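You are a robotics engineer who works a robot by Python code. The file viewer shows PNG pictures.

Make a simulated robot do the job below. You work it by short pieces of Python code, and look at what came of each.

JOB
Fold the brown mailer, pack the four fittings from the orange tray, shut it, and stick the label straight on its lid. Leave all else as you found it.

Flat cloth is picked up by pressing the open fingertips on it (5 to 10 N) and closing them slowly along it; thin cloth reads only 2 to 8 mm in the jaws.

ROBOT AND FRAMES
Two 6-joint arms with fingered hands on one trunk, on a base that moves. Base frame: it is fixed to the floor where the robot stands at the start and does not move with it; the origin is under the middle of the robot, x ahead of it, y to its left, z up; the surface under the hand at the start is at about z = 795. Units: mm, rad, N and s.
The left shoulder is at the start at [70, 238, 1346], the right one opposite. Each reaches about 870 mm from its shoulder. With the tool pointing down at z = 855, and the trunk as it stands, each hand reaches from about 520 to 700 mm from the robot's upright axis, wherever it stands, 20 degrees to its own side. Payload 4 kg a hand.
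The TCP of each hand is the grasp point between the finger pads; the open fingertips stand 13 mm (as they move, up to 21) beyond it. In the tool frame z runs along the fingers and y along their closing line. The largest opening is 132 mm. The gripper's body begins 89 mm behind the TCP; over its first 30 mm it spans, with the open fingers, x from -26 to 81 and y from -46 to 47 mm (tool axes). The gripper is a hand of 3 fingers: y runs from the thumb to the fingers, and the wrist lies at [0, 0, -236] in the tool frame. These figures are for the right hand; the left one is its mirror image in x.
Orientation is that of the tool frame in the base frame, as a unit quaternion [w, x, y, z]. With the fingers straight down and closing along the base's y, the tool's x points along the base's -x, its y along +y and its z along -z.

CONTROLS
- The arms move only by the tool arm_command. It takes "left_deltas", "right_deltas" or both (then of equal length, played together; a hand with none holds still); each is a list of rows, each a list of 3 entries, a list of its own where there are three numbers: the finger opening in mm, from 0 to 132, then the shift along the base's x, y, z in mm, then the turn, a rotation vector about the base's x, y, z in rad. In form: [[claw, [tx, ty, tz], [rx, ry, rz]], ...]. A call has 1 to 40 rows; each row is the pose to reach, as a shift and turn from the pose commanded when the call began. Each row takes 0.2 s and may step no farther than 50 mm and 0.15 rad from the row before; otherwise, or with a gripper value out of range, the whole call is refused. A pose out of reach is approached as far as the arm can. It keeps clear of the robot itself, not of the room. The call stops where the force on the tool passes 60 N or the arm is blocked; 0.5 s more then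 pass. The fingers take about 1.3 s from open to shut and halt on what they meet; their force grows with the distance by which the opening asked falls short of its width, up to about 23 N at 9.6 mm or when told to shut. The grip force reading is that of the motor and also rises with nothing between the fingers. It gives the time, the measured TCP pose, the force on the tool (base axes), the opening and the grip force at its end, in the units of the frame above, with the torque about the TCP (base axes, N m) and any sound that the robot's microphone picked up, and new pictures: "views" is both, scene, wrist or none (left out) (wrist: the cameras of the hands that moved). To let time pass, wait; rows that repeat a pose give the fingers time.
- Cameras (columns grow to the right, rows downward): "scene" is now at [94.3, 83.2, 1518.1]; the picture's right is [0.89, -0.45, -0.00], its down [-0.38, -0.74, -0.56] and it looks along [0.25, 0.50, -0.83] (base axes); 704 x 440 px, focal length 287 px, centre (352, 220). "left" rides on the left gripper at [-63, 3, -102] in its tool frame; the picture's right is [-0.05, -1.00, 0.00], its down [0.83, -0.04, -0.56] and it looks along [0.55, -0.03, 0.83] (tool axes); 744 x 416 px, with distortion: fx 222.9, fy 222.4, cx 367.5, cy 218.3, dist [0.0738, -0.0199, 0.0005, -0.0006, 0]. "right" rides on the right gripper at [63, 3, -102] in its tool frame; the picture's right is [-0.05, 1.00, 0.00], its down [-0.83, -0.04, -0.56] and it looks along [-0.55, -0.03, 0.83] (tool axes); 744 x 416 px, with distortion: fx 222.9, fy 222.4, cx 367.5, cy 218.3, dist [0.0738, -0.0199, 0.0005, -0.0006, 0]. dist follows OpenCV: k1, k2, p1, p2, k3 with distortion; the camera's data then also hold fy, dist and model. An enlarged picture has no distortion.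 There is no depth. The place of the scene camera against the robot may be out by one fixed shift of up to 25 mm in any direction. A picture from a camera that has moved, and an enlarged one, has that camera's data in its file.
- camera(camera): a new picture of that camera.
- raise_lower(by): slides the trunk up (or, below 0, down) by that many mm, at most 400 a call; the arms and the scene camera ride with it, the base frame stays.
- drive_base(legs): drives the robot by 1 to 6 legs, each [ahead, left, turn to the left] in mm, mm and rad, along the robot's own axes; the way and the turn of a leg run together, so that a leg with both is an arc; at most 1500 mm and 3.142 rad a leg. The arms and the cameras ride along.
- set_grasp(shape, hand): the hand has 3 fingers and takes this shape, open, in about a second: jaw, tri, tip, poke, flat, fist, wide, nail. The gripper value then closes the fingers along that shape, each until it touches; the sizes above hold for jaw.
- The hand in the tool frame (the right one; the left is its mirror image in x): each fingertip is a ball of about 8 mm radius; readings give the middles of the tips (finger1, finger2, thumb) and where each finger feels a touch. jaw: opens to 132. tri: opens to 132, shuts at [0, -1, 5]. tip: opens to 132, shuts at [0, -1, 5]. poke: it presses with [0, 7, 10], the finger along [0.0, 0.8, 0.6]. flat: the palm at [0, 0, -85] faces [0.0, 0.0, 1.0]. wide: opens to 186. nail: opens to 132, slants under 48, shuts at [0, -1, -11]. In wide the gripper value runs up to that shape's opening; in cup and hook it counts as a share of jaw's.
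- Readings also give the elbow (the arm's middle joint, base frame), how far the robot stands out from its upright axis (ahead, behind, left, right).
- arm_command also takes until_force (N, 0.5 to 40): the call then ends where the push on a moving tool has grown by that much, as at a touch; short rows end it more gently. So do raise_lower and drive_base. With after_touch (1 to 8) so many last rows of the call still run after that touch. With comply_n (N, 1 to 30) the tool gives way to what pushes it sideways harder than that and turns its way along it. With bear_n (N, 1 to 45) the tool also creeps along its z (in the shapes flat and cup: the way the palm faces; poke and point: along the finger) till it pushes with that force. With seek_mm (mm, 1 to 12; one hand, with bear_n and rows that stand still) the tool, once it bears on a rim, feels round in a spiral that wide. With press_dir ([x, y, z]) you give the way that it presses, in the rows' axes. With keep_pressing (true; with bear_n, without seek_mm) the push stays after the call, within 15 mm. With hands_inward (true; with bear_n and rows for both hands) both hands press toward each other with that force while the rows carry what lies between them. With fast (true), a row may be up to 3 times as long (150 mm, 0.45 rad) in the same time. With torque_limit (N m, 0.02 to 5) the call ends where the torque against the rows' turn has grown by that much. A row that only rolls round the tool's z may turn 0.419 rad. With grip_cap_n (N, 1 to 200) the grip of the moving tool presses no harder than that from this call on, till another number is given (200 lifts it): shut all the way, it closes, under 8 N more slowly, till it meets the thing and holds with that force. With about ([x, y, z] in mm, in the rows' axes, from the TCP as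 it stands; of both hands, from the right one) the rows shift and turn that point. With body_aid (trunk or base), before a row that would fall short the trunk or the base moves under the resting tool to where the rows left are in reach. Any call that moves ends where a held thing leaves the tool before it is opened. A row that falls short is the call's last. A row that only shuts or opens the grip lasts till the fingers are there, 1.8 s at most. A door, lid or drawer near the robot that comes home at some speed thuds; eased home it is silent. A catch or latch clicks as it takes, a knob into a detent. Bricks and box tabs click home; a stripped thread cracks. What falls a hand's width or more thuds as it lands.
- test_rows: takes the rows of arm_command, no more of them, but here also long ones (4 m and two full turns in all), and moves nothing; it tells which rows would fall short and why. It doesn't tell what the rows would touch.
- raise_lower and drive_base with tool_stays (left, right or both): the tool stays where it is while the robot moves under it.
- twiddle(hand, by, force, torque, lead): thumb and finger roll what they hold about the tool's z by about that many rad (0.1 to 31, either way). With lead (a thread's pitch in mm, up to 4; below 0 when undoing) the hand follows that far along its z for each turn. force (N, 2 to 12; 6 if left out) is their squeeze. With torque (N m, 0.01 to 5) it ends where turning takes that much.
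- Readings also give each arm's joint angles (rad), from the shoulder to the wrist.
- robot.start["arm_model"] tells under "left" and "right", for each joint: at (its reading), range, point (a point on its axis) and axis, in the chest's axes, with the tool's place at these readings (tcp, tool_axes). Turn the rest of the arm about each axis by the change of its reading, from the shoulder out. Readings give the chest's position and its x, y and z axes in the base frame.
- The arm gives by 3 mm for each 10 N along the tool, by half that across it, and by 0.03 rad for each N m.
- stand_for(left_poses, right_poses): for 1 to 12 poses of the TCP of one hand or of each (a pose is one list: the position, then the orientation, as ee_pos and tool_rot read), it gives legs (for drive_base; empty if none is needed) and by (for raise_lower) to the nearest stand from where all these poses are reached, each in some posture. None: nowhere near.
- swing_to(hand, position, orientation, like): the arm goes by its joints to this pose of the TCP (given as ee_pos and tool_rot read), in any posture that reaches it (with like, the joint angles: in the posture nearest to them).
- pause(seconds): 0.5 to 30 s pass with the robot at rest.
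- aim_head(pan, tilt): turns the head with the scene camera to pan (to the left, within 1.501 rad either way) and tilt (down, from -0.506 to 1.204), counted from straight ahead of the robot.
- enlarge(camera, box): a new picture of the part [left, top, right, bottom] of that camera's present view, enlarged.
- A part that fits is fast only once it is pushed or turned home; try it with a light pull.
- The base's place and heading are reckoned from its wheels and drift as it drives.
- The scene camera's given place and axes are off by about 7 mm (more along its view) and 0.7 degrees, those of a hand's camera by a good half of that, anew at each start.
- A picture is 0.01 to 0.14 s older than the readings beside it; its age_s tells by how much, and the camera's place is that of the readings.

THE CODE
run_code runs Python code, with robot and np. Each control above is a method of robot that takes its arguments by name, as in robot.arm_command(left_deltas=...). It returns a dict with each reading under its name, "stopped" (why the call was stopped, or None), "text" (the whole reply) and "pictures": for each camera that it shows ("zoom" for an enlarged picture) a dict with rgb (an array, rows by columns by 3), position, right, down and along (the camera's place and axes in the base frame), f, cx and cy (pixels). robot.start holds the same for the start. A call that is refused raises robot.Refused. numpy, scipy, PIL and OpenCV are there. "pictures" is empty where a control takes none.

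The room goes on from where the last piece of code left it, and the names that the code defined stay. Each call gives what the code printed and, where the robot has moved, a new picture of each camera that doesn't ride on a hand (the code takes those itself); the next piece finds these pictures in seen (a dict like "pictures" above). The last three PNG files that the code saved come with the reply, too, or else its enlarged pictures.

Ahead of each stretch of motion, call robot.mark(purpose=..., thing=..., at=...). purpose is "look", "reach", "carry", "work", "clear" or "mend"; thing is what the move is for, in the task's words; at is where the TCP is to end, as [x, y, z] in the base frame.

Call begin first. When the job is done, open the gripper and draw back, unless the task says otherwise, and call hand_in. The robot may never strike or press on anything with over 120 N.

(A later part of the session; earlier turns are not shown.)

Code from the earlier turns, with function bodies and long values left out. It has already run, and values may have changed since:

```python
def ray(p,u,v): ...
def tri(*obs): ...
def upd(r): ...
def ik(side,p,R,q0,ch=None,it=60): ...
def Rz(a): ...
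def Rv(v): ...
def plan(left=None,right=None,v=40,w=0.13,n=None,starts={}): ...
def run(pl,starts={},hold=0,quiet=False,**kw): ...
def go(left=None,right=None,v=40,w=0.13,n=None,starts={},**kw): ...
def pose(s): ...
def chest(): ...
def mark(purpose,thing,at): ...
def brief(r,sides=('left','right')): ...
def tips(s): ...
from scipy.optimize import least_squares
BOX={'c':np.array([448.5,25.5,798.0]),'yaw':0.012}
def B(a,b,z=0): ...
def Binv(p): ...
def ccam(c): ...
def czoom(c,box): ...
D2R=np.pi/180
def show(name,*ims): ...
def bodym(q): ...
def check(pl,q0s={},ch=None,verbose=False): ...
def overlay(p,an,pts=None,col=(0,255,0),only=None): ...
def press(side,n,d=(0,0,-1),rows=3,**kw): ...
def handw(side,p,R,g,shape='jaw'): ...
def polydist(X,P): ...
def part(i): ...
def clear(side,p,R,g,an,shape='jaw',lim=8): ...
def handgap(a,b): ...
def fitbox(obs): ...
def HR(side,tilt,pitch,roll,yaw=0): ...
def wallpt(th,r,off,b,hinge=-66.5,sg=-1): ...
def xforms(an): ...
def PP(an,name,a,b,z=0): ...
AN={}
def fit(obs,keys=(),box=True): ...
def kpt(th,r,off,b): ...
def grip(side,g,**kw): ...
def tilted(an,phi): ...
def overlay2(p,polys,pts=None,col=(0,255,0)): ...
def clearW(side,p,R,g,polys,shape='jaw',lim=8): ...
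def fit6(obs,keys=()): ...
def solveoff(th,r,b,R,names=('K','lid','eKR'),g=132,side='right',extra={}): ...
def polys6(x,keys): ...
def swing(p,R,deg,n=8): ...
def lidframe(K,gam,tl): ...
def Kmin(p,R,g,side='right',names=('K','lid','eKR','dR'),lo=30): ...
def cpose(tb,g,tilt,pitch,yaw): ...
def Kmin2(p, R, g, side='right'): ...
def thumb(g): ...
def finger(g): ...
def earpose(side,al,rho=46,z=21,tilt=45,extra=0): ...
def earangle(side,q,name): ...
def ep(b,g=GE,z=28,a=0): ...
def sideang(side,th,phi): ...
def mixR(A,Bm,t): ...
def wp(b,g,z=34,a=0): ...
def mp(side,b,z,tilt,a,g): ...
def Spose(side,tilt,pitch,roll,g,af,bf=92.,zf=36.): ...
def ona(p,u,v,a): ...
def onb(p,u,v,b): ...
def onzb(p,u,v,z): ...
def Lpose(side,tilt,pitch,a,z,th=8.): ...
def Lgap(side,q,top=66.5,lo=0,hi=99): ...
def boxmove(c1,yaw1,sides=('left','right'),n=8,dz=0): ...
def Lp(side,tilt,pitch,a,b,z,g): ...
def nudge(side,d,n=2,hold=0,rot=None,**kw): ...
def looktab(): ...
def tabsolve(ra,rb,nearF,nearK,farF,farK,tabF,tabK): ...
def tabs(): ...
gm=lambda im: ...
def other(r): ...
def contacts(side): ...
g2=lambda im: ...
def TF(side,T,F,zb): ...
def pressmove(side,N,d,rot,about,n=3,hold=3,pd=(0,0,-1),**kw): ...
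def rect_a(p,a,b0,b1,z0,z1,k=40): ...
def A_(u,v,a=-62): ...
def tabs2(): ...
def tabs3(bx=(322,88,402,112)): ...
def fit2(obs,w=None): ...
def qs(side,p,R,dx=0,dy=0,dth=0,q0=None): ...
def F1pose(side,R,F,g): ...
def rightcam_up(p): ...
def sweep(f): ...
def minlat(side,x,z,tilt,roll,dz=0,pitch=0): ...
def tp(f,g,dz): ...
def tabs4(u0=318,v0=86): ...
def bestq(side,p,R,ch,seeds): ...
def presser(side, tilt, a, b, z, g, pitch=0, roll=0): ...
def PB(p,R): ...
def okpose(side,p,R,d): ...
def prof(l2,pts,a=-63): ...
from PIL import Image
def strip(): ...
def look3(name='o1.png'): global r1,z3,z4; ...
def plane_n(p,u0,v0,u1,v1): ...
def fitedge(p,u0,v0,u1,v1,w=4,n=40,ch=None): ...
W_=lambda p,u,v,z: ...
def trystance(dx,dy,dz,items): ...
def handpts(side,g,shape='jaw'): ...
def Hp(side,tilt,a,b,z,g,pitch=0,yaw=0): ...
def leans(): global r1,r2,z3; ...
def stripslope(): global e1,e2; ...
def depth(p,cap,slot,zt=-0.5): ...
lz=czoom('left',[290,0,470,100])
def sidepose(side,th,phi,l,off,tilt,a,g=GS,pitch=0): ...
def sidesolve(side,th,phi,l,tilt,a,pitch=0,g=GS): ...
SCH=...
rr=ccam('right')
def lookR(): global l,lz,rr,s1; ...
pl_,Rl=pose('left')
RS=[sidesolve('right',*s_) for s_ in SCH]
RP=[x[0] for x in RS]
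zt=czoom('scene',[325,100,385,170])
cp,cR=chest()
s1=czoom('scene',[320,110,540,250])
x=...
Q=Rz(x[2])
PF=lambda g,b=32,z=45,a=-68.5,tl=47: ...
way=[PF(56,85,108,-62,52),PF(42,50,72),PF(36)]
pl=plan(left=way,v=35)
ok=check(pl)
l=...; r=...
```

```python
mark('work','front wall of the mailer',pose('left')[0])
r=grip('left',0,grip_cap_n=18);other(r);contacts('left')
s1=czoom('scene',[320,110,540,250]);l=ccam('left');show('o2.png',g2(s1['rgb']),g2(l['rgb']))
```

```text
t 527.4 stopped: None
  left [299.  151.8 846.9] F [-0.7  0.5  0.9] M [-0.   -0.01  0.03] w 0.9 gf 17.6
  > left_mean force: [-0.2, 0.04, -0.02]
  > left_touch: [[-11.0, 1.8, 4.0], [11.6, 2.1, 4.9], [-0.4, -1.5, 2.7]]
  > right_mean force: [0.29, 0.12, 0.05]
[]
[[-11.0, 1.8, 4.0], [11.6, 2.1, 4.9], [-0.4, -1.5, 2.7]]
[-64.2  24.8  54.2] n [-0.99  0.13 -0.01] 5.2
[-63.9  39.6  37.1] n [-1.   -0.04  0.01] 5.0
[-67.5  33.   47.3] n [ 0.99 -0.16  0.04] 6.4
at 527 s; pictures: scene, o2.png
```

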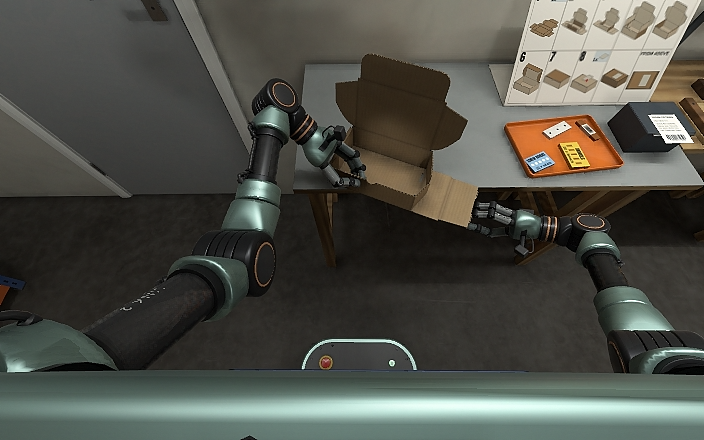

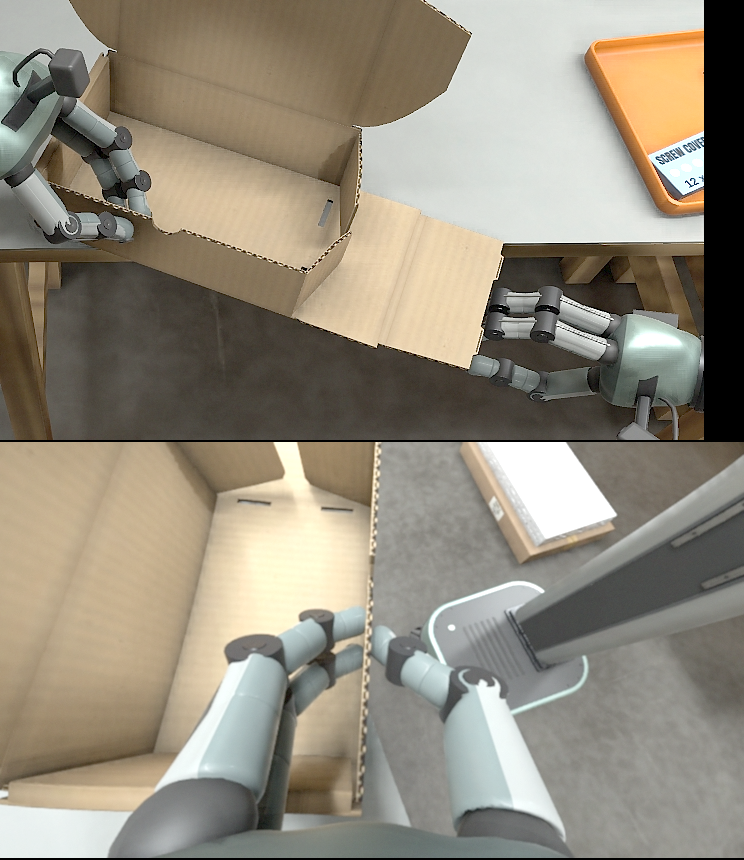

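```python
BOX['c']=BOX['c']+Q@np.array([0,0.7,0])
AN.update(F=90,K=85)
RS=[sidesolve('right',*s_) for s_ in SCH];RP=[x[0] for x in RS]
for tl in(22,14): print(trystance(0,0,0,[('right',RP+[Lp('right',tl,20,6,104,22,8)])]))
print(Binv(pose('right')[0]),Binv(RP[0][0]))
pre2=sidepose('right',0,0,50,RS[0][1]+5,70,-18)
mark('work','right side wall of the mailer',RP[3][0])
r=go(right=[pre2]+RP[0:4],v=20);other(r)
def lookR():
    global l,rr,s1,lz
    l=ccam('left');rr=ccam('right');s1=czoom('scene',[320,90,540,230]);lz=czoom('left',[200,0,400,112]);show('o1.png',g2(s1['rgb']));show('o2.png',g2(lz['rgb']),g2(rr['rgb']))
lookR()
```

```text
[0.0, -0.024, 0.22, '']
[0.0, -0.135, 0.11, '']
[   2.26 -258.88  -60.3 ] [ -18.   -243.66  -54.77]
right 7 rows; err 0.0 margins [1.02 0.9  0.76 1.04 0.69 1.12] body 0.659 jump 0.13 q_end [-0.12  0.68  0.    1.76  1.58 -1.09 -1.36]
t 529.4 stopped: None
  left [299.3 150.8 849. ] F [-0.5  1.3  4. ] M [-0.09 -0.06  0.  ] w 0.0 gf 18.2
  right [ 252.6 -109.5  844.8] F [ 0.2 -1.7 -0.6] M [ 0.02  0.03 -0.04] w 50.0 gf 0.1
  > left_touch: [[-11.1, 2.0, 5.4], [12.4, 1.7, 5.0], [0.7, -1.9, 3.3]]
  > right_touch: [-, [-11.5, 54.2, -8.1], -]
[]
at 529 s; pictures: scene, o1.png, o2.png
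```

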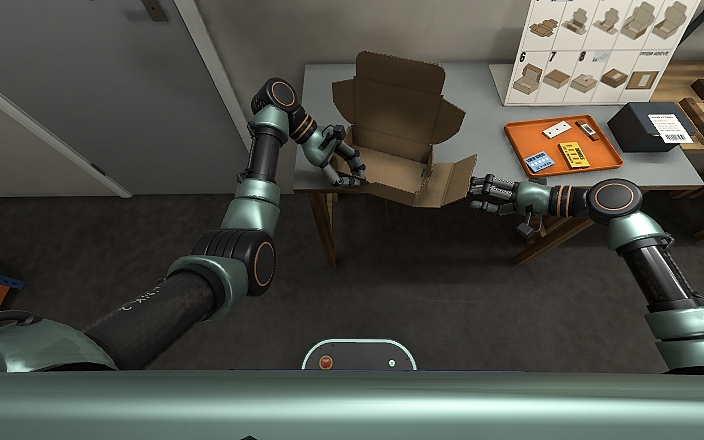

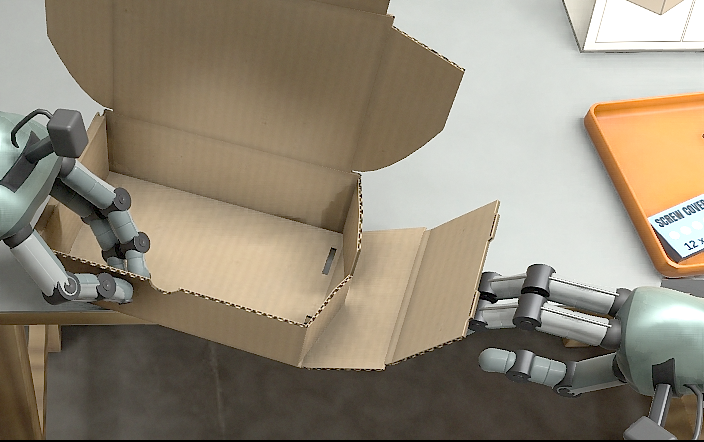

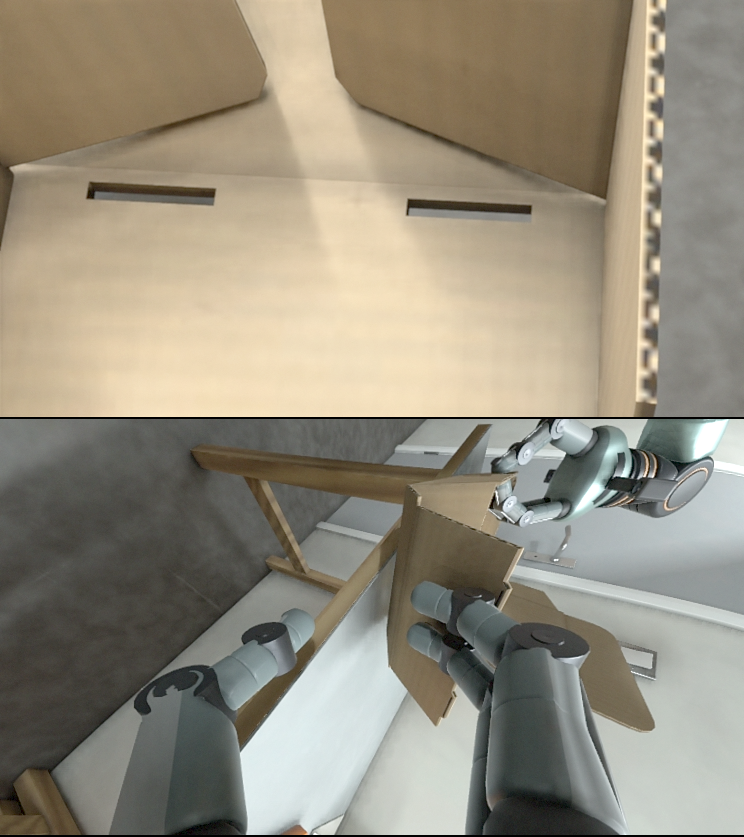

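```python
P=[ona(s1,u,v,a_) for u,v,a_ in((302,367,-67),(384,369,-67),(388,365,-63),(467,333,-60),(500,202,60),(427,229,67))]
print(np.round(P,1));ang=lambda A,B_:np.degrees(np.arctan2(B_[2]-A[2],-(B_[1]-A[1]))).round(1)
print('outer',ang(P[0],P[1]),'inner',ang(P[2],P[3]),ang(P[5],P[4]))
print([Binv(t).round(1) for t in tips('right')])
rz=czoom('right',[370,30,540,200]);Image.fromarray(g2(rz['rgb'])).save('o1.png')
for nm,obs in dict(c0=[(s1,302,367),(rr,421,91)],c1=[(s1,384,369),(rr,431,96)],c2=[(s1,467,333),(rr,523,130)],c3=[(s1,500,202),(rr,437,305)],c4=[(s1,427,229),(rr,388,246)]).items():
    X,e=tri(*obs);print(nm,Binv(X).round(1),e)
```

```text
[[ -67.  -108.7   18.5]
 [ -67.  -161.8   51.7]
 [ -63.  -163.5   52. ]
 [ -60.  -197.5  111.1]
 [  60.  -196.4  104.6]
 [  67.  -160.7   49. ]]
outer 32.0 inner 60.1 57.3
[array([ -23.7, -201.4,   69.6]), array([   0.1, -202.6,   71.6]), array([  -3.3, -238.7,   17.1])]
c0 [ -55.6 -108.1   16.8] [8.8, 8.8]
c1 [ -58.5 -162.4   46.6] [4.3, 4.3]
c2 [ -53.5 -199.2   99.7] [1.7, 1.7]
c3 [  67.4 -198.    97.5] [0.4, 0.4]
c4 [  75.4 -161.3   38.5] [0.8, 0.8]
at 529 s; pictures: o1.png
```

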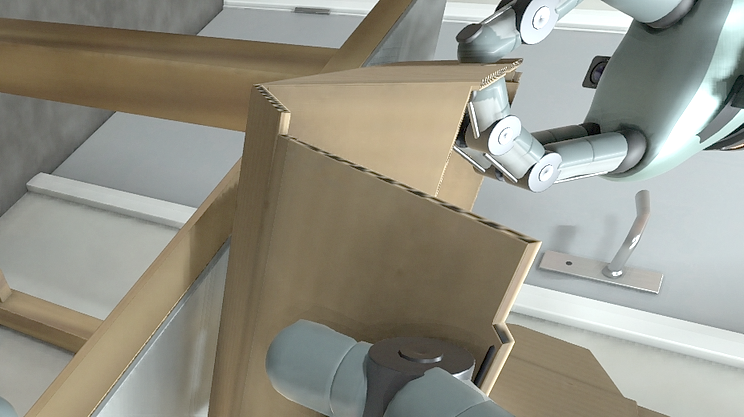

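```python
mark('work','right side wall of the mailer',RP[6][0])
r=go(right=RP[4:7],v=16);other(r);lookR();print([Binv(t).round(1) for t in tips('right')])
```

```text
right 7 rows; err 0.0 margins [1.06 0.69 0.52 1.38 0.53 1.71] body 0.449 jump 0.15 q_end [ 0.1   0.29  0.    1.99  0.81 -1.48 -1.05]
t 531.3 stopped: None
  left [299.3 152.7 846.4] F [-0.7  1.7 -0.6] M [-0.01 -0.07  0.06] w 0.0 gf 18.2
  right [297.5 -37.3 891.9] F [-0.6 -0.8  0.2] M [ 0.   -0.03  0.03] w 50.9 gf 0.0
  > left_touch: [[-10.8, 0.3, 6.2], [12.3, 1.9, 5.7], [0.0, -1.7, 3.1]]
  > right_touch: [[16.4, 31.7, 14.3], -, -]
[]
[array([ -10.9, -111.7,  106.5]), array([  11.7, -111.7,  115.7]), array([  13. , -162.6,   70. ])]
at 531 s; pictures: scene, o1.png, o2.png
```

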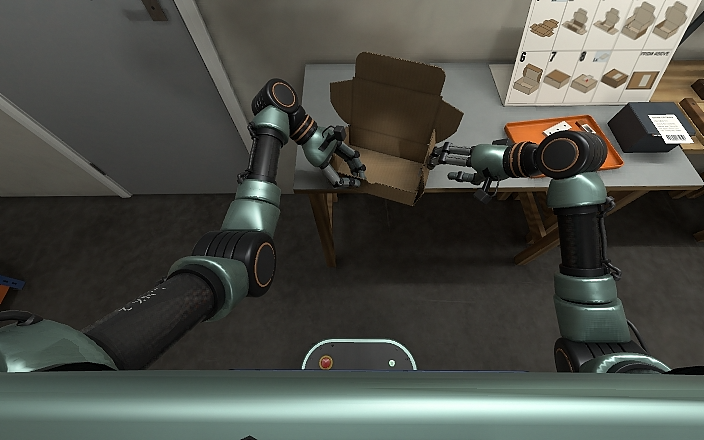

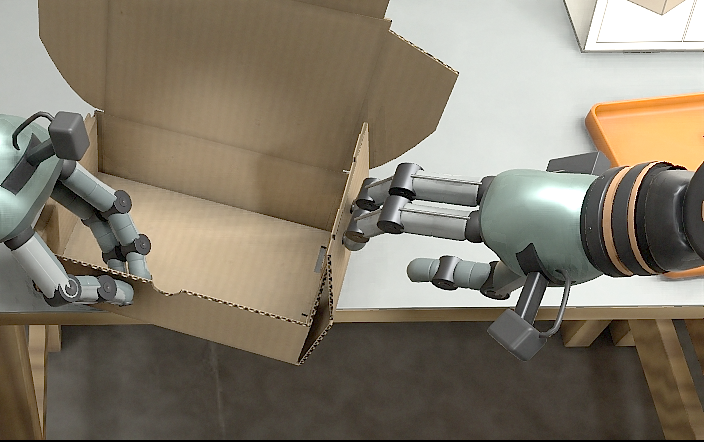

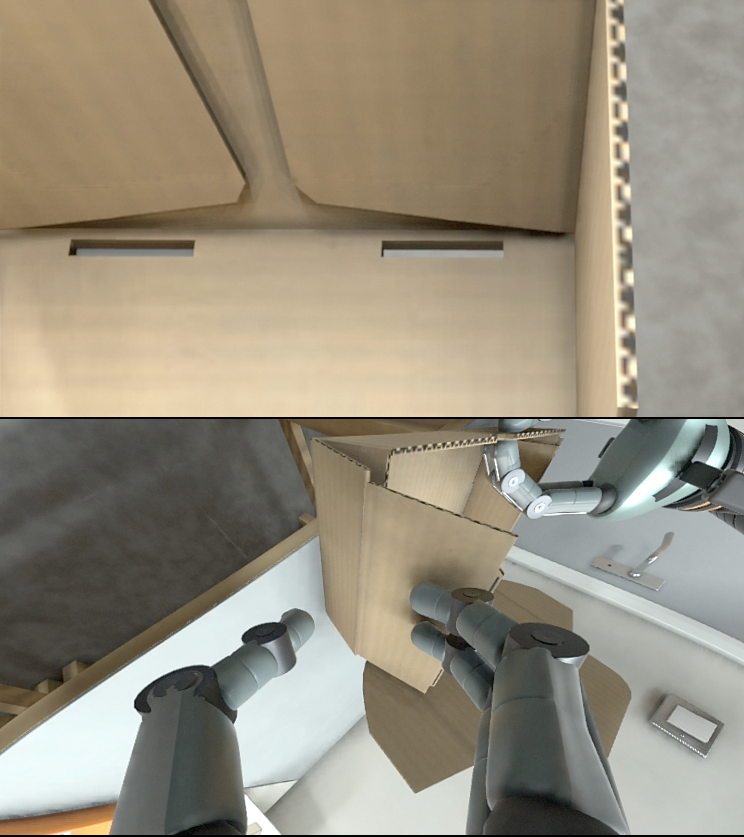

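```python
x=fit2([(s1,298,364,(-67,-107,-1)),(s1,101,171,(65.3,99.5,-0.5)),(lz,132,249,(35,-101.5,-0.5)),(lz,443,250,(-35,-101.5,-0.5)),(lz,574,236,(-65.3,-105,-0.5)),(s1,309,325,(-66.5,-104,60)),(rr,313,20,(-67,-107,-1)),(rr,327,205,(67,-107,-1))])
P=[ona(s1,u,v,a_) for u,v,a_ in((298,364,-67),(333,325,-67))];print(np.round(P,1))
BOX['c']=np.r_[x[:2],798];BOX['yaw']=x[2];Q=Rz(x[2])
RS=[sidesolve('right',*s_) for s_ in SCH];RP=[x[0] for x in RS]
for tl,pt in((25,20),(22,20),(22,15),(18,15),(14,10),(14,15)): print(tl,pt,trystance(0,0,0,[('right',RP[6:]+[Lp('right',tl,pt,6,104,22,8)])]),trystance(0,20,0,[('right',RP[6:]+[Lp('right',tl,pt,6,104,22,8)])]))
print(Binv(pose('left')[0]),trystance(0,20,0,[('left',[pose('left')+(0,)])]),trystance(0,0,0,[('left',[pose('left')+(0,)])]))
```

```text
[355.35  93.83  -0.34] [ 3.4  4.2  0.4  1.4  2.2  5.6  2.1 12.9]
[[ -67.  -104.8   21. ]
 [ -67.  -117.5   82.7]]
25 20 [0.0, 0.032, 0.27, ''] [0.0, 0.106, 0.35, '']
22 20 [0.0, 0.032, 0.27, ''] [0.0, 0.106, 0.35, '']
22 15 [0.0, 0.032, 0.27, ''] [0.0, 0.106, 0.35, '']
18 15 [0.0, 0.014, 0.26, ''] [0.0, 0.083, 0.32, '']
14 10 [0.0, -0.004, 0.24, ''] [0.0, 0.059, 0.25, '']
14 15 [0.0, -0.038, 0.2, ''] [0.0, 0.029, 0.27, '']
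[-72.27  37.16  48.4 ] [0.0, 0.065, 0.13, [0.6, -0.17, 0.0, 1.09, 0.68, -1.88, -0.12]] [0.0, 0.102, 0.11, [0.59, -0.13, 0.0, 1.11, 0.71, -1.9, -0.13]]
at 531 s; pictures: none, as the robot has not moved
```

```python
def fit6(obs,pin=None):
    def f(x):
        R=Rv(np.r_[x[3],x[4],0]);R=Rz(x[5])@R;r=[]
        for p_,u,v,P_ in obs:
            o,d=ray(p_,u,v);e=x[:3]+R@np.array(P_,float)-o;r+=list(e-d*(e@d))
        if pin is not None: r+=[(R.T@(pin[0]-x[:3]))[0]-pin[1],0,0]
        r+=[(x[:3]+R@np.array([0,107,0]))[2]-798,0,0]
        return np.array(r)
    s=least_squares(f,np.r_[BOX['c'],0,0,BOX['yaw']]);print(s.x.round(3),np.linalg.norm(s.fun.reshape(-1,3),axis=1).round(1));return s.x
s2=czoom('scene',[390,150,450,215]);rz=czoom('right',[290,0,420,250]);show('o1.png',g2(s2['rgb']),g2(rz['rgb']),g2(l['rgb']))
```

```text
at 531 s; pictures: o1.png
```

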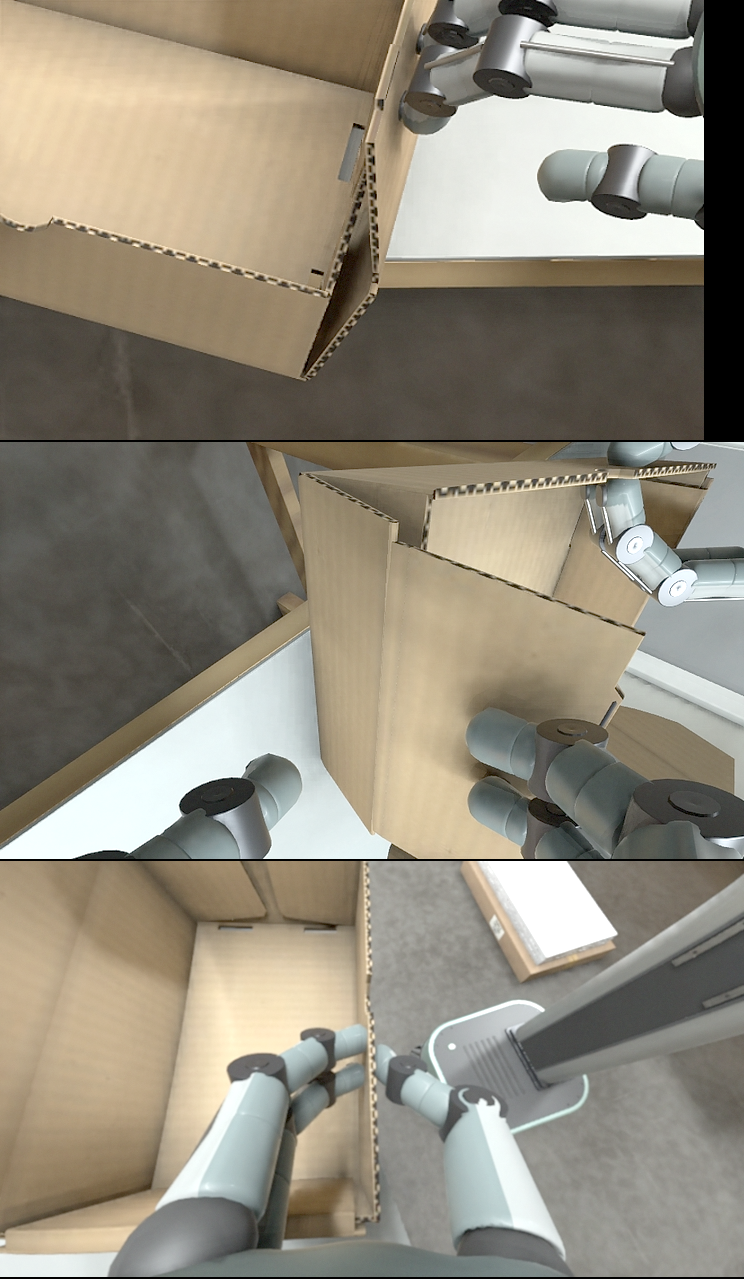

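```python
obs=[(s2,304,379,(-67.6,-107,-2)),(s2,351,152,(35,-101.5,-0.5)),(s2,317,271,(-20.8,-101.5,-0.5)),(s1,101,171,(65.3,99.5,-0.5)),(lz,132,249,(35,-101.5,-0.5)),(lz,443,250,(-35,-101.5,-0.5)),(lz,574,236,(-65.3,-105,-0.5)),(l,152,326,(65.3,99.5,-0.5)),(rz,300,32,(-67.3,-107.5,-2.3)),(rz,321,316,(67.3,-107.5,-2.3))]
x=fit6(obs);x=fit6(obs,(pose('left')[0],-66.5))
for nm,o in dict(top=[(s2,377,290),(rz,394,81)],edge=[(s2,370,144),(rz,644,192)],Ftop=[(s2,326,297),(rz,432,49)]).items():
    X,e=tri(*o);print(nm,((Rz(x[5])@Rv(np.r_[x[3],x[4],0])).T@(X-x[:3])).round(1),e)
```

```text
[354.55  95.66 798.47  -0.     0.02  -0.33] [1.9 2.8 2.9 1.8 1.6 1.5 1.9 1.3 2.8 2.8 0.5]
[353.42  95.87 798.78  -0.    -0.    -0.32] [2.5 2.8 3.  1.  1.1 1.6 2.2 2.  1.7 3.7 2.8 0.8]
top [ -65.9 -117.1   59.4] [1.4, 1.4]
edge [-59.1 -98.9 125.6] [0.5, 0.5]
Ftop [ -71.8 -101.9   57.2] [1.0, 1.0]
at 531 s; pictures: none, as the robot has not moved
```

```python
BOX['c']=np.array([353.8,95.8,798.]);BOX['yaw']=-0.325;Q=Rz(BOX['yaw']);AN.update(eKR=88,eFR=88,F=86,K=85)
SCH2=[(88,45,41,35,3,17),(91,68,42,31,4,17),(91,90,43,28,4,17),(90,105,44,26,4,17),(90,122,44,25,4,17)]
RP2=[sidesolve('right',*s_)[0] for s_ in SCH2]
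pl=plan(right=RP2,v=14);ok=check(pl);print(min(handgap(pose('left')+(2,),P) for P in pl['right']),[clear('right',*P,sideang('right',*s_[:2]),lim=10) for s_,P in zip(SCH2,RP2)])
mark('work','right side wall of the mailer',RP2[-1][0])
if ok: r=run(pl);other(r);lookR();print([Binv(t).round(1) for t in tips('right')]);contacts('right')
```

```text
right 7 rows; err 0.0 margins [1.3  0.28 0.55 2.13 0.35 1.74] body 0.042 jump 0.12 q_end [ 0.22 -0.12  0.    1.8   0.21 -1.61 -1.26]
77.3 [{'iR': (0.4, 'f1tip')}, {'iR': (0.5, 'f1tip')}, {'eKR': (1.2, 'thtip'), 'oR': (2.1, 'thtip'), 'sR': (8.5, 'thtip'), 'iR': (0.2, 'f1tip')}, {'eKR': (0.3, 'thtip'), 'oR': (0.3, 'thtip'), 'iR': (0.3, 'f1tip')}, {'eKR': (2.4, 'thtip'), 'oR': (2.4, 'thtip'), 'iR': (0.1, 'f1tip')}]
t 533.3 stopped: None
  left [299.  152.7 846.3] F [-0.1  0.4 -2.1] M [-0.03 -0.08  0.07] w 0.0 gf 18.4
  right [331.2   9.7 843.2] F [0.3 1.2 1.8] M [0.12 0.   0.01] w 53.0 gf 0.0
  > left_touch: [[-12.4, 2.4, 5.5], [11.1, 0.9, 6.5], [1.0, -1.5, 2.7]]
  > right_touch: [[12.9, 33.3, 9.1], -, -]
[]
[array([ -8. , -51.9,  52.6]), array([ 14.7, -55.7,  58.7]), array([  12.2, -116.9,   28.2])]
[[12.9, 33.3, 9.1], None, None]
[ -8.  -54.8  47. ] n [ 0.   -0.47 -0.89] 6.3
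at 533 s; pictures: scene, o1.png, o2.png
```

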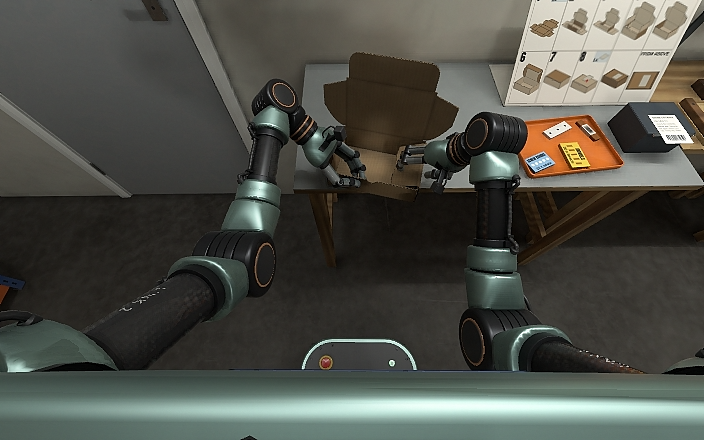

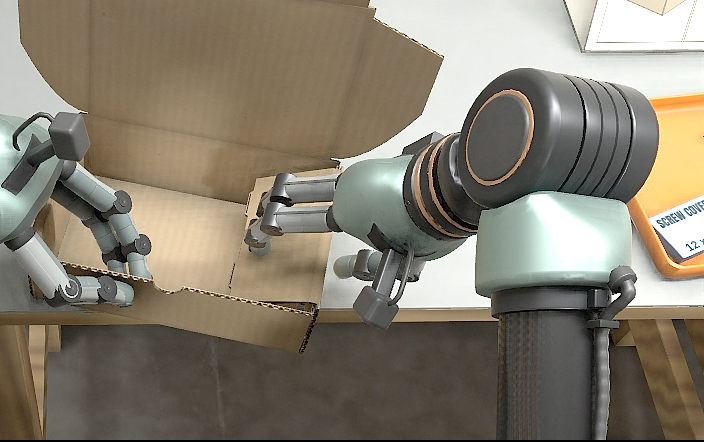

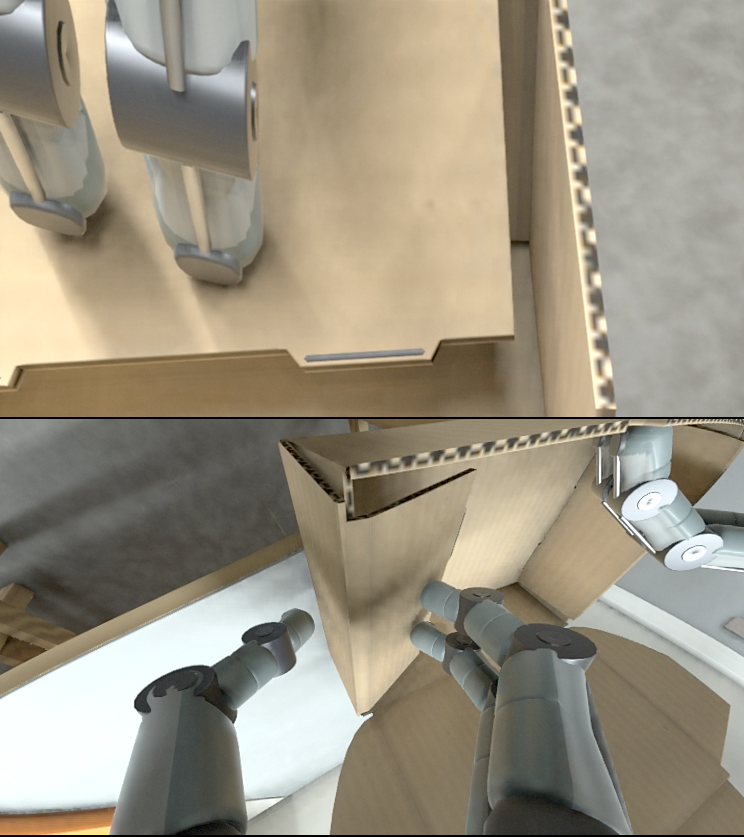

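```python
s2=czoom('scene',[390,150,450,215]);rz=czoom('right',[260,0,500,135]);rb=czoom('right',[320,230,430,320]);show('o1.png',g2(s2['rgb']),g2(rz['rgb']),g2(rb['rgb']),g2(l['rgb']))
```

```text
at 533 s; pictures: o1.png
```

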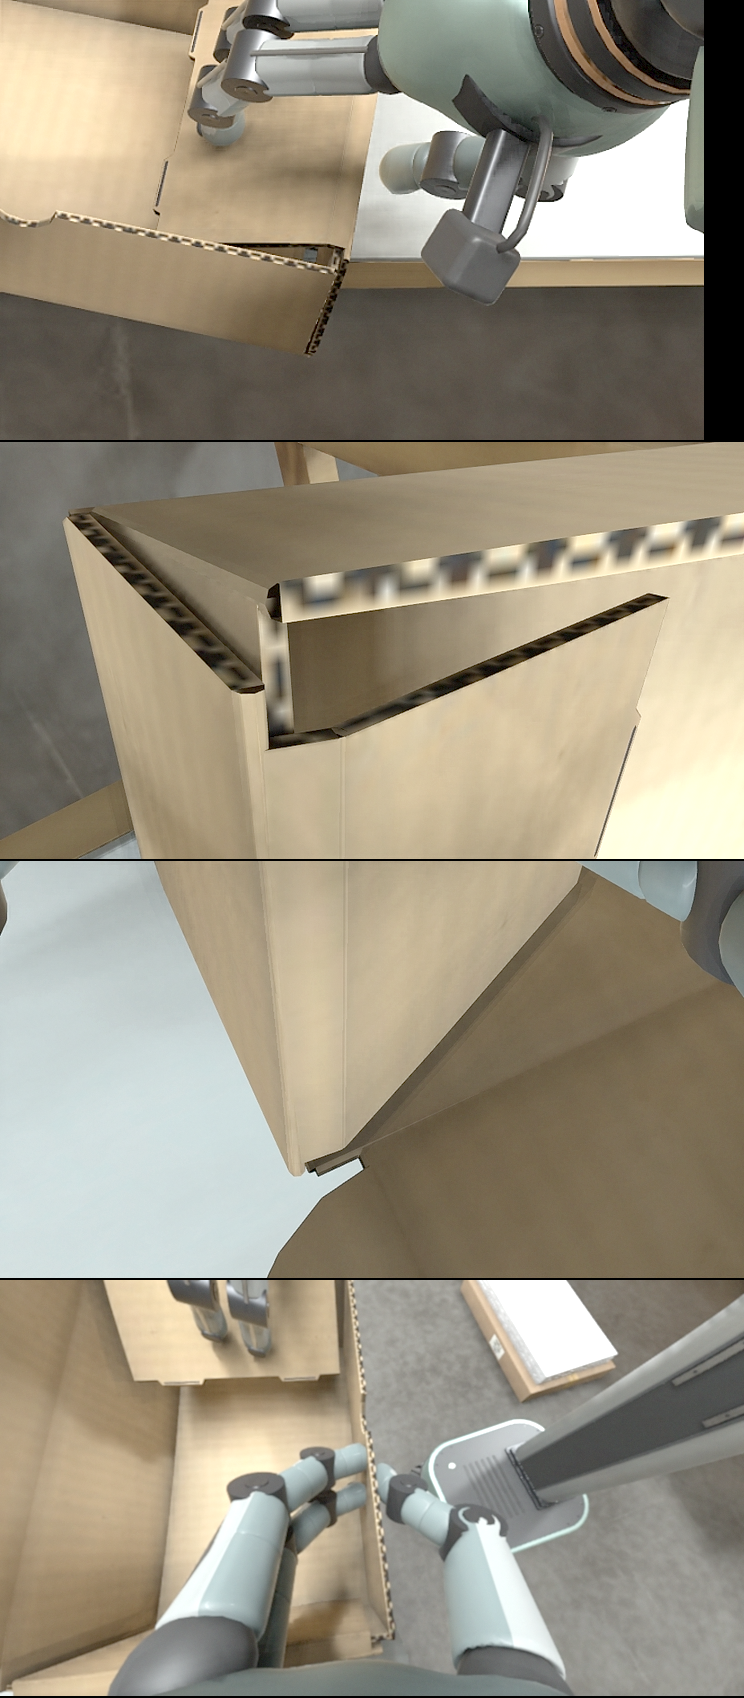

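```python
obs=[(s2,309,355,(-67.6,-107,-2)),(rz,65,79,(-67.3,-107.8,-2.)),(l,158,341,(65.3,99.5,-0.5)),(s1,86,175,(65.3,99.5,-0.5)),(s2,344,256,(-67,-107,63)),(rz,250,249,(-67,-107,63)),(rb,297,312,(67,-107,63)),(rr,519,164,(65.3,99.5,-0.5))]
x=fit6(obs);x=fit6(obs,(pose('left')[0],-69));x2=fit2(obs)
BOX['c']=np.r_[x2[:2],798];BOX['yaw']=x2[2];Q=Rz(x2[2])
for nm,o in dict(top=[(s2,344,256),(rz,250,249)],Ftop=[(s2,333,272),(rz,280,162)],inn=[(s2,331,246),(rz,343,291)],edge=[(lz,513,337),(rz,667,157)]).items():
    X,e=tri(*o);print(nm,Binv(X).round(1),e)
print([Binv(t).round(1) for t in tips('right')],[Binv(t).round(1) for t in tips('left')]);contacts('left')
```

```text
[356.9  101.64 798.92   0.    -0.01  -0.24] [2.4 1.4 4.4 2.3 3.2 0.9 2.1 3.6 1.4]
[357.15 101.64 798.77   0.01  -0.01  -0.24] [2.3 1.4 4.4 2.5 3.1 1.  2.  3.9 0.9 1.3]
[357.19 101.67  -0.25] [2.1 1.8 4.2 2.  2.4 2.  2.2 5.7]
top [ -65.4 -105.9   58.4] [1.7, 1.7]
Ftop [ -71.4 -103.1   57.8] [1.0, 1.0]
inn [ -63.3 -100.1   61.6] [0.3, 0.3]
edge [-60.3 -45.8  40. ] [1.2, 1.2]
[array([-13.9, -57.6,  52.6]), array([  8.4, -63.2,  58.7]), array([   1.2, -124. ,   28.2])] [array([-63.8,  22.4,  54.1]), array([-62.2,  38.8,  36.6]), array([-77.2,  33.8,  45.1])]
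[[-12.4, 2.4, 5.5], [11.1, 0.9, 6.5], [1.0, -1.5, 2.7]]
[-68.4  22.6  53.6] n [-0.99  0.05 -0.09] 4.5
[-67.5  37.9  35.8] n [-0.97 -0.16 -0.16] 5.5
[-70.6  34.2  45.7] n [0.99 0.06 0.09] 6.7
at 533 s; pictures: none, as the robot has not moved
```

```python
def closepose(psi,l,tilt,a=4,pitch=16,bt=116.0,side='right'):
    s=1 if side=='left' else -1
    ps=psi*D2R;F=np.array([100.5-l*np.sin(ps)-9.2*np.cos(ps),63.5-l*np.cos(ps)+9.2*np.sin(ps)])
    g=(bt-F[0])/np.cos(tilt*D2R)-17;R=HR(side,tilt,pitch,90)
    return (B(a,s*F[0],F[1])-R@finger(g),R,g)
CP=[closepose(62,43,25),closepose(52,42,24),closepose(40,40,23),closepose(26,38.5,21),closepose(13,38,20)]
for P in CP: print(Binv(P[0]).round(1),round(P[2],1),Binv(P[0]+P[1]@thumb(P[2])).round(1))
pl=plan(right=CP,n=8);ok=check(pl)
mark('work','right side wall of the mailer',CP[-1][0])
def lookT():
    global l,lz,rz,rr
    l=ccam('left');rr=ccam('right');lz=czoom('left',[170,20,380,110]);rz=czoom('right',[280,0,480,135]);show('o2.png',g2(lz['rgb']),g2(rz['rgb']),g2(rr['rgb']))
if ok: r=run(pl,hold=1,grip_cap_n=10);other(r);lookT();print([Binv(t).round(1) for t in tips('right')]);contacts('right')
```

```text
[  6.4 -88.8  43. ] 46.8 [  11.3 -116.3   26.1]
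[  6.  -90.4  37.9] 42.4 [  10.5 -116.3   22.3]
[  5.5 -93.4  33.5] 35.4 [   9.5 -116.3   19.7]
[  4.8 -97.   30.1] 26.5 [   8.1 -116.3   18.6]
[   4.3 -100.7   27.4] 18.1 [   7.1 -116.2   17.6]
right 8 rows; err 0.0 margins [1.4  0.28 0.74 2.62 0.38 1.67] body 0.034 jump 0.04 q_end [ 0.26 -0.13  0.    1.72  0.15 -1.63 -1.33]
t 535.6 stopped: None
  left [298.5 152.1 847.3] F [ 0.7 -1.6 -0.7] M [-0.02  0.01  0.07] w 0.0 gf 17.9
  right [336.8   0.4 825.5] F [-1.7  1.8  1.5] M [0.01 0.01 0.04] w 23.9 gf 10.2
  > left_touch: [[-11.8, 1.2, 6.1], [11.1, 0.1, 4.2], [0.3, -1.7, 3.0]]
  > right_touch: [[11.4, 13.8, 4.1], [-11.4, 12.2, 4.1], [0.2, -8.4, 3.9]]
[]
[array([ -7.9, -82.9,  26.7]), array([ 15.7, -85. ,  32.5]), array([   7.3, -116.5,   20.8])]
[[11.4, 13.8, 4.1], [-11.4, 12.2, 4.1], [0.2, -8.4, 3.9]]
[ -6.3 -88.9  25.1] n [ 0.26 -0.93 -0.25] 6.4
[ 15.8 -90.3  31. ] n [ 0.01 -0.96 -0.28] 5.4
[   6.7 -109.7   21.2] n [-0.1   0.99  0.05] 6.8
at 536 s; pictures: scene, o2.png
```

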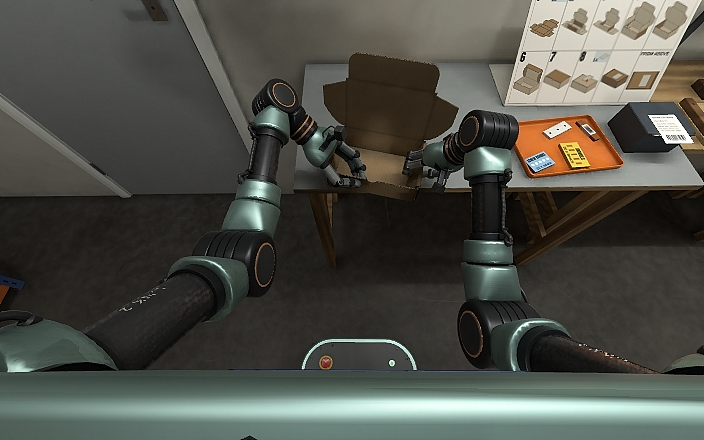

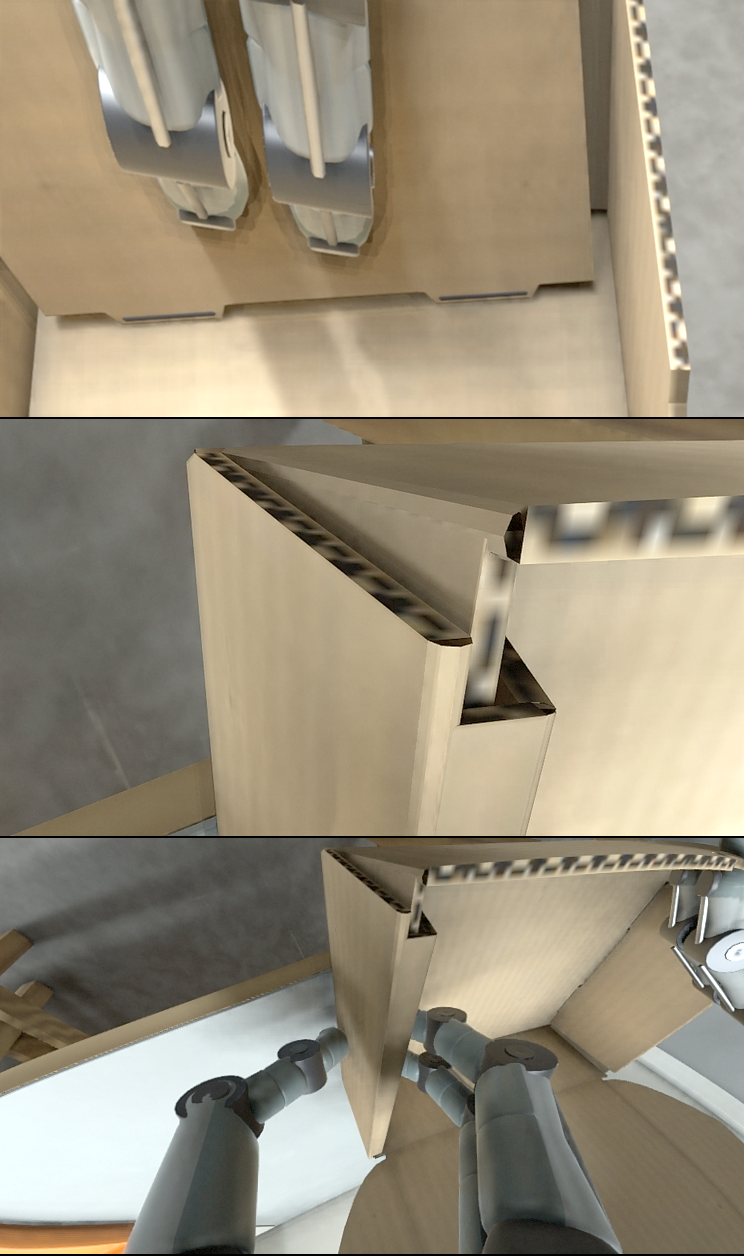

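```python
P=closepose(0,40,20,bt=116.6);P=(P[0],P[1],2.)
mark('work','right side wall tabs',P[0])
r=go(right=[P],n=4,hold=5,grip_cap_n=12);other(r);lookT();print([Binv(t).round(1) for t in tips('right')]);contacts('right')
```

```text
right 4 rows; err 0.0 margins [1.41 0.28 0.8  2.7  0.38 1.66] body 0.043 jump 0.02 q_end [ 0.26 -0.11  0.    1.72  0.16 -1.62 -1.33]
t 537.5 stopped: None
  left [298.4 152.4 847.3] F [ 0.2 -1.  -0.8] M [-0.01 -0.02  0.08] w 0.0 gf 18.5
  right [336.3   0.3 825.3] F [-1.   2.   7.5] M [ 0.03 -0.03  0.03] w 21.3 gf 12.0
  > left_mean force: [1.25, -1.43, -0.85]
  > left_touch: [[-11.9, 1.5, 5.7], [11.0, 0.9, 5.3], [-0.8, -2.0, 3.0]]
  > right_mean force: [-0.74, 1.49, 6.93]
  > right_touch: [[12.4, 13.7, 3.4], [-10.5, 11.8, 4.2], [0.4, -8.0, 4.2]]
[]
[array([ -8.1, -83. ,  26.5]), array([ 15.5, -85.4,  32.4]), array([   6.8, -116.2,   20.5])]
[[12.4, 13.7, 3.4], [-10.5, 11.8, 4.2], [0.4, -8.0, 4.2]]
[ -7.7 -89.3  25.2] n [ 0.07 -0.98 -0.2 ] 6.5
[ 14.7 -90.9  30.4] n [-0.13 -0.93 -0.34] 6.0
[   6.1 -109.5   20.8] n [-0.1   0.99  0.04] 6.8
at 538 s; pictures: scene, o2.png
```

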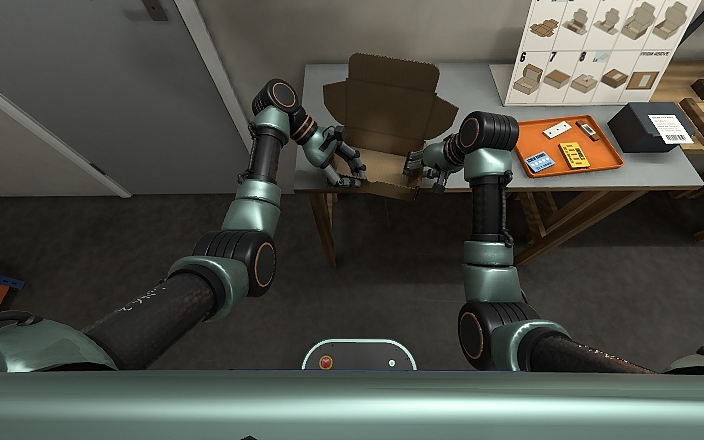

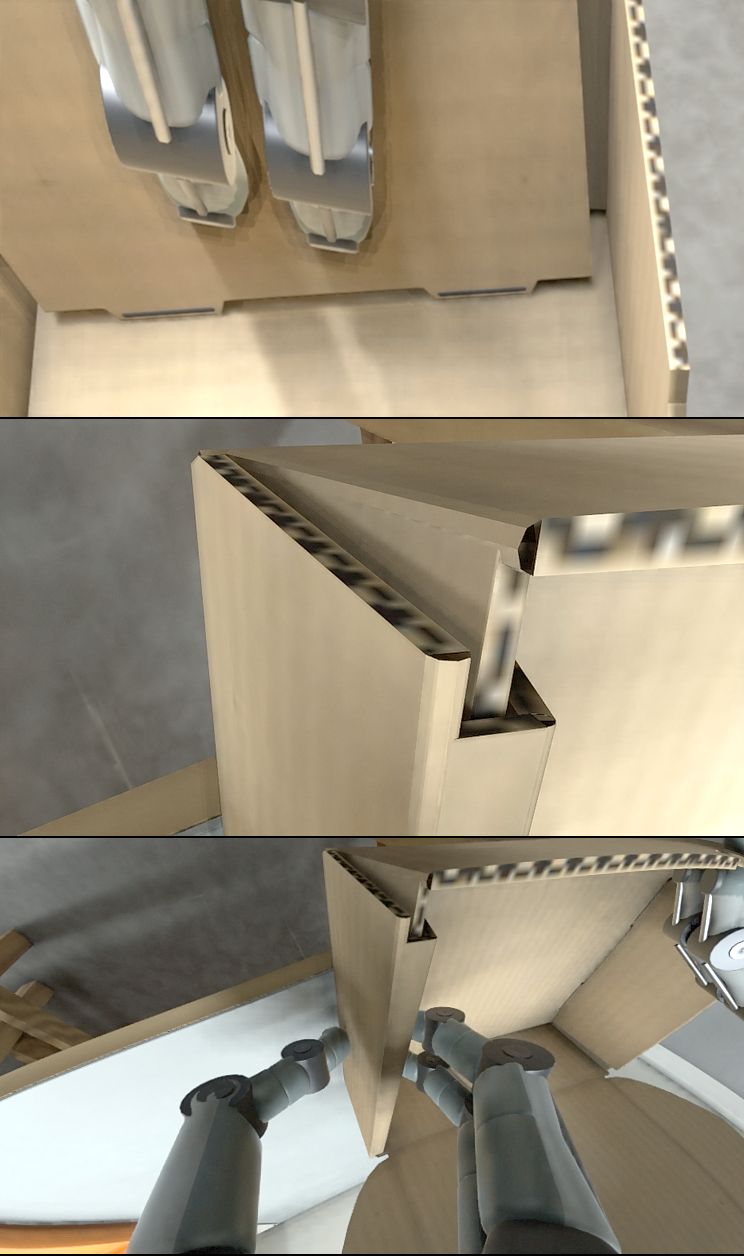

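```python
p,R=pose('right');th=tips('right')[2]
Rr_=Rv(Q@np.array([5*D2R,0,0]));p1=th+Rr_@(p-th)+Q@[0,-2.5,2.5]
mark('work','right side wall tabs',p1)
r=go(right=[(p1,Rr_@R,2.)],n=3,hold=4,grip_cap_n=12);other(r);lookT();print([Binv(t).round(1) for t in tips('right')]);contacts('right')
```

```text
right 3 rows; err 0.0 margins [1.39 0.3  0.77 2.57 0.39 1.68] body 0.063 jump 0.05 q_end [ 0.24 -0.05  0.    1.74  0.3  -1.59 -1.3 ]
t 539.0 stopped: None
  left [298.7 151.7 847.5] F [ 1.3 -2.8  0.2] M [-0.04 -0.    0.08] w 0.0 gf 18.2
  right [334.8  -1.8 825.5] F [-1.4  3.2  0.1] M [-0.06 -0.01  0.02] w 20.6 gf 12.4
  > left_mean force: [1.51, -2.71, -0.26]
  > left_touch: [[-12.7, 1.8, 5.9], [10.8, 2.3, 6.1], [0.6, -2.1, 2.4]]
  > right_mean force: [-1.4, 2.6, 0.64]
  > right_touch: [[11.9, 13.9, 4.5], [-10.6, 12.9, 4.5], [-0.2, -7.7, 5.4]]
[]
[array([ -8.1, -85. ,  27.5]), array([ 15.8, -86.9,  34.7]), array([   5.4, -117.3,   20.5])]
[[11.9, 13.9, 4.5], [-10.6, 12.9, 4.5], [-0.2, -7.7, 5.4]]
[ -8. -91.  26.] n [ 0.03 -0.97 -0.25] 6.2
[ 13.8 -92.5  31.7] n [-0.3  -0.84 -0.45] 6.6
[   5.9 -110.6   19.7] n [ 0.07  0.99 -0.12] 6.7
at 539 s; pictures: scene, o2.png
```

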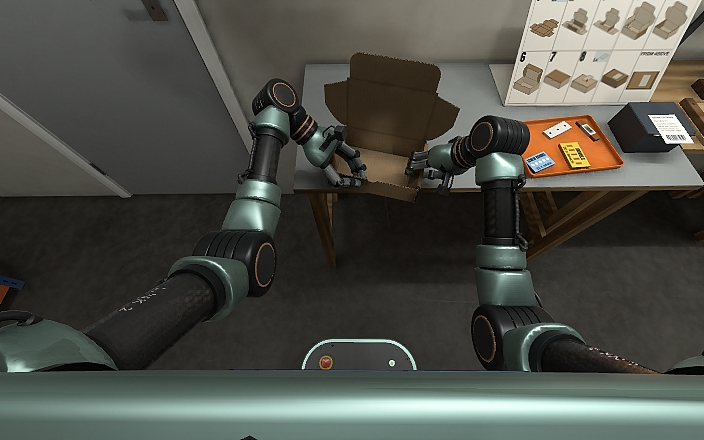

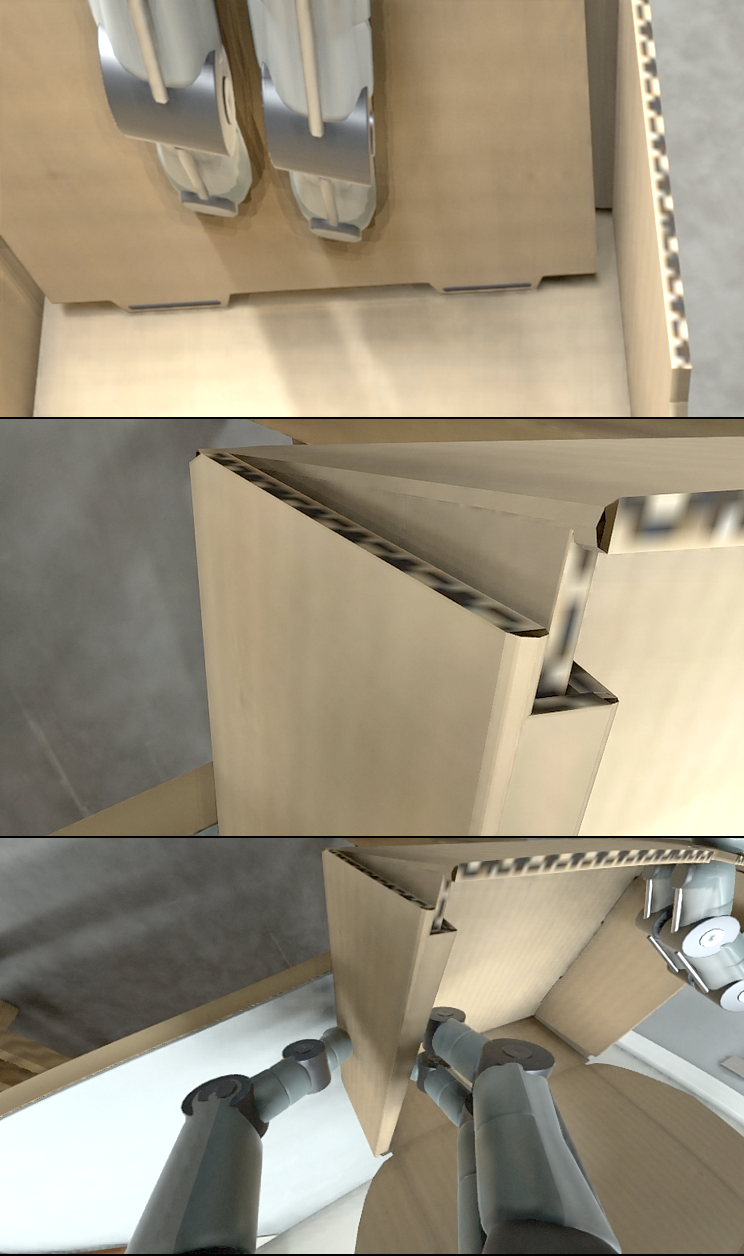

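```python
def wallprof(p,outer,stripe,inner,aax=None):
    aax=Q@np.array([1.,0,0]) if aax is None else aax;out={}
    for k,L in(('outer',outer),('strip',stripe),('inner',inner)):
        if L is None: continue
        L2,e=fitedge(p,*L,w=3,n=20);d=np.cross(plane_n(p,*L2),aax);d=Q.T@d/np.linalg.norm(d);out[k]=(d.round(3),round(e,2))
    return out
rz2=czoom('right',[390,55,480,105]);s2=czoom('scene',[390,150,450,215]);lt=czoom('left',[270,60,360,105]);show('o1.png',g2(rz2['rgb']),g2(s2['rgb']),g2(lt['rgb']))
print(wallprof(rz,(215,52,495,205),(540,294,610,285),None));print(Binv(rz['position']),Binv(lt['position']))
```

```text
{'outer': (array([-0.  ,  0.01,  1.  ]), np.float64(0.68)), 'strip': (array([0.  , 1.  , 0.04]), np.float64(0.06))}
[ -81.36 -141.06  101.57] [-61.44  68.3  165.24]
at 539 s; pictures: o1.png
```

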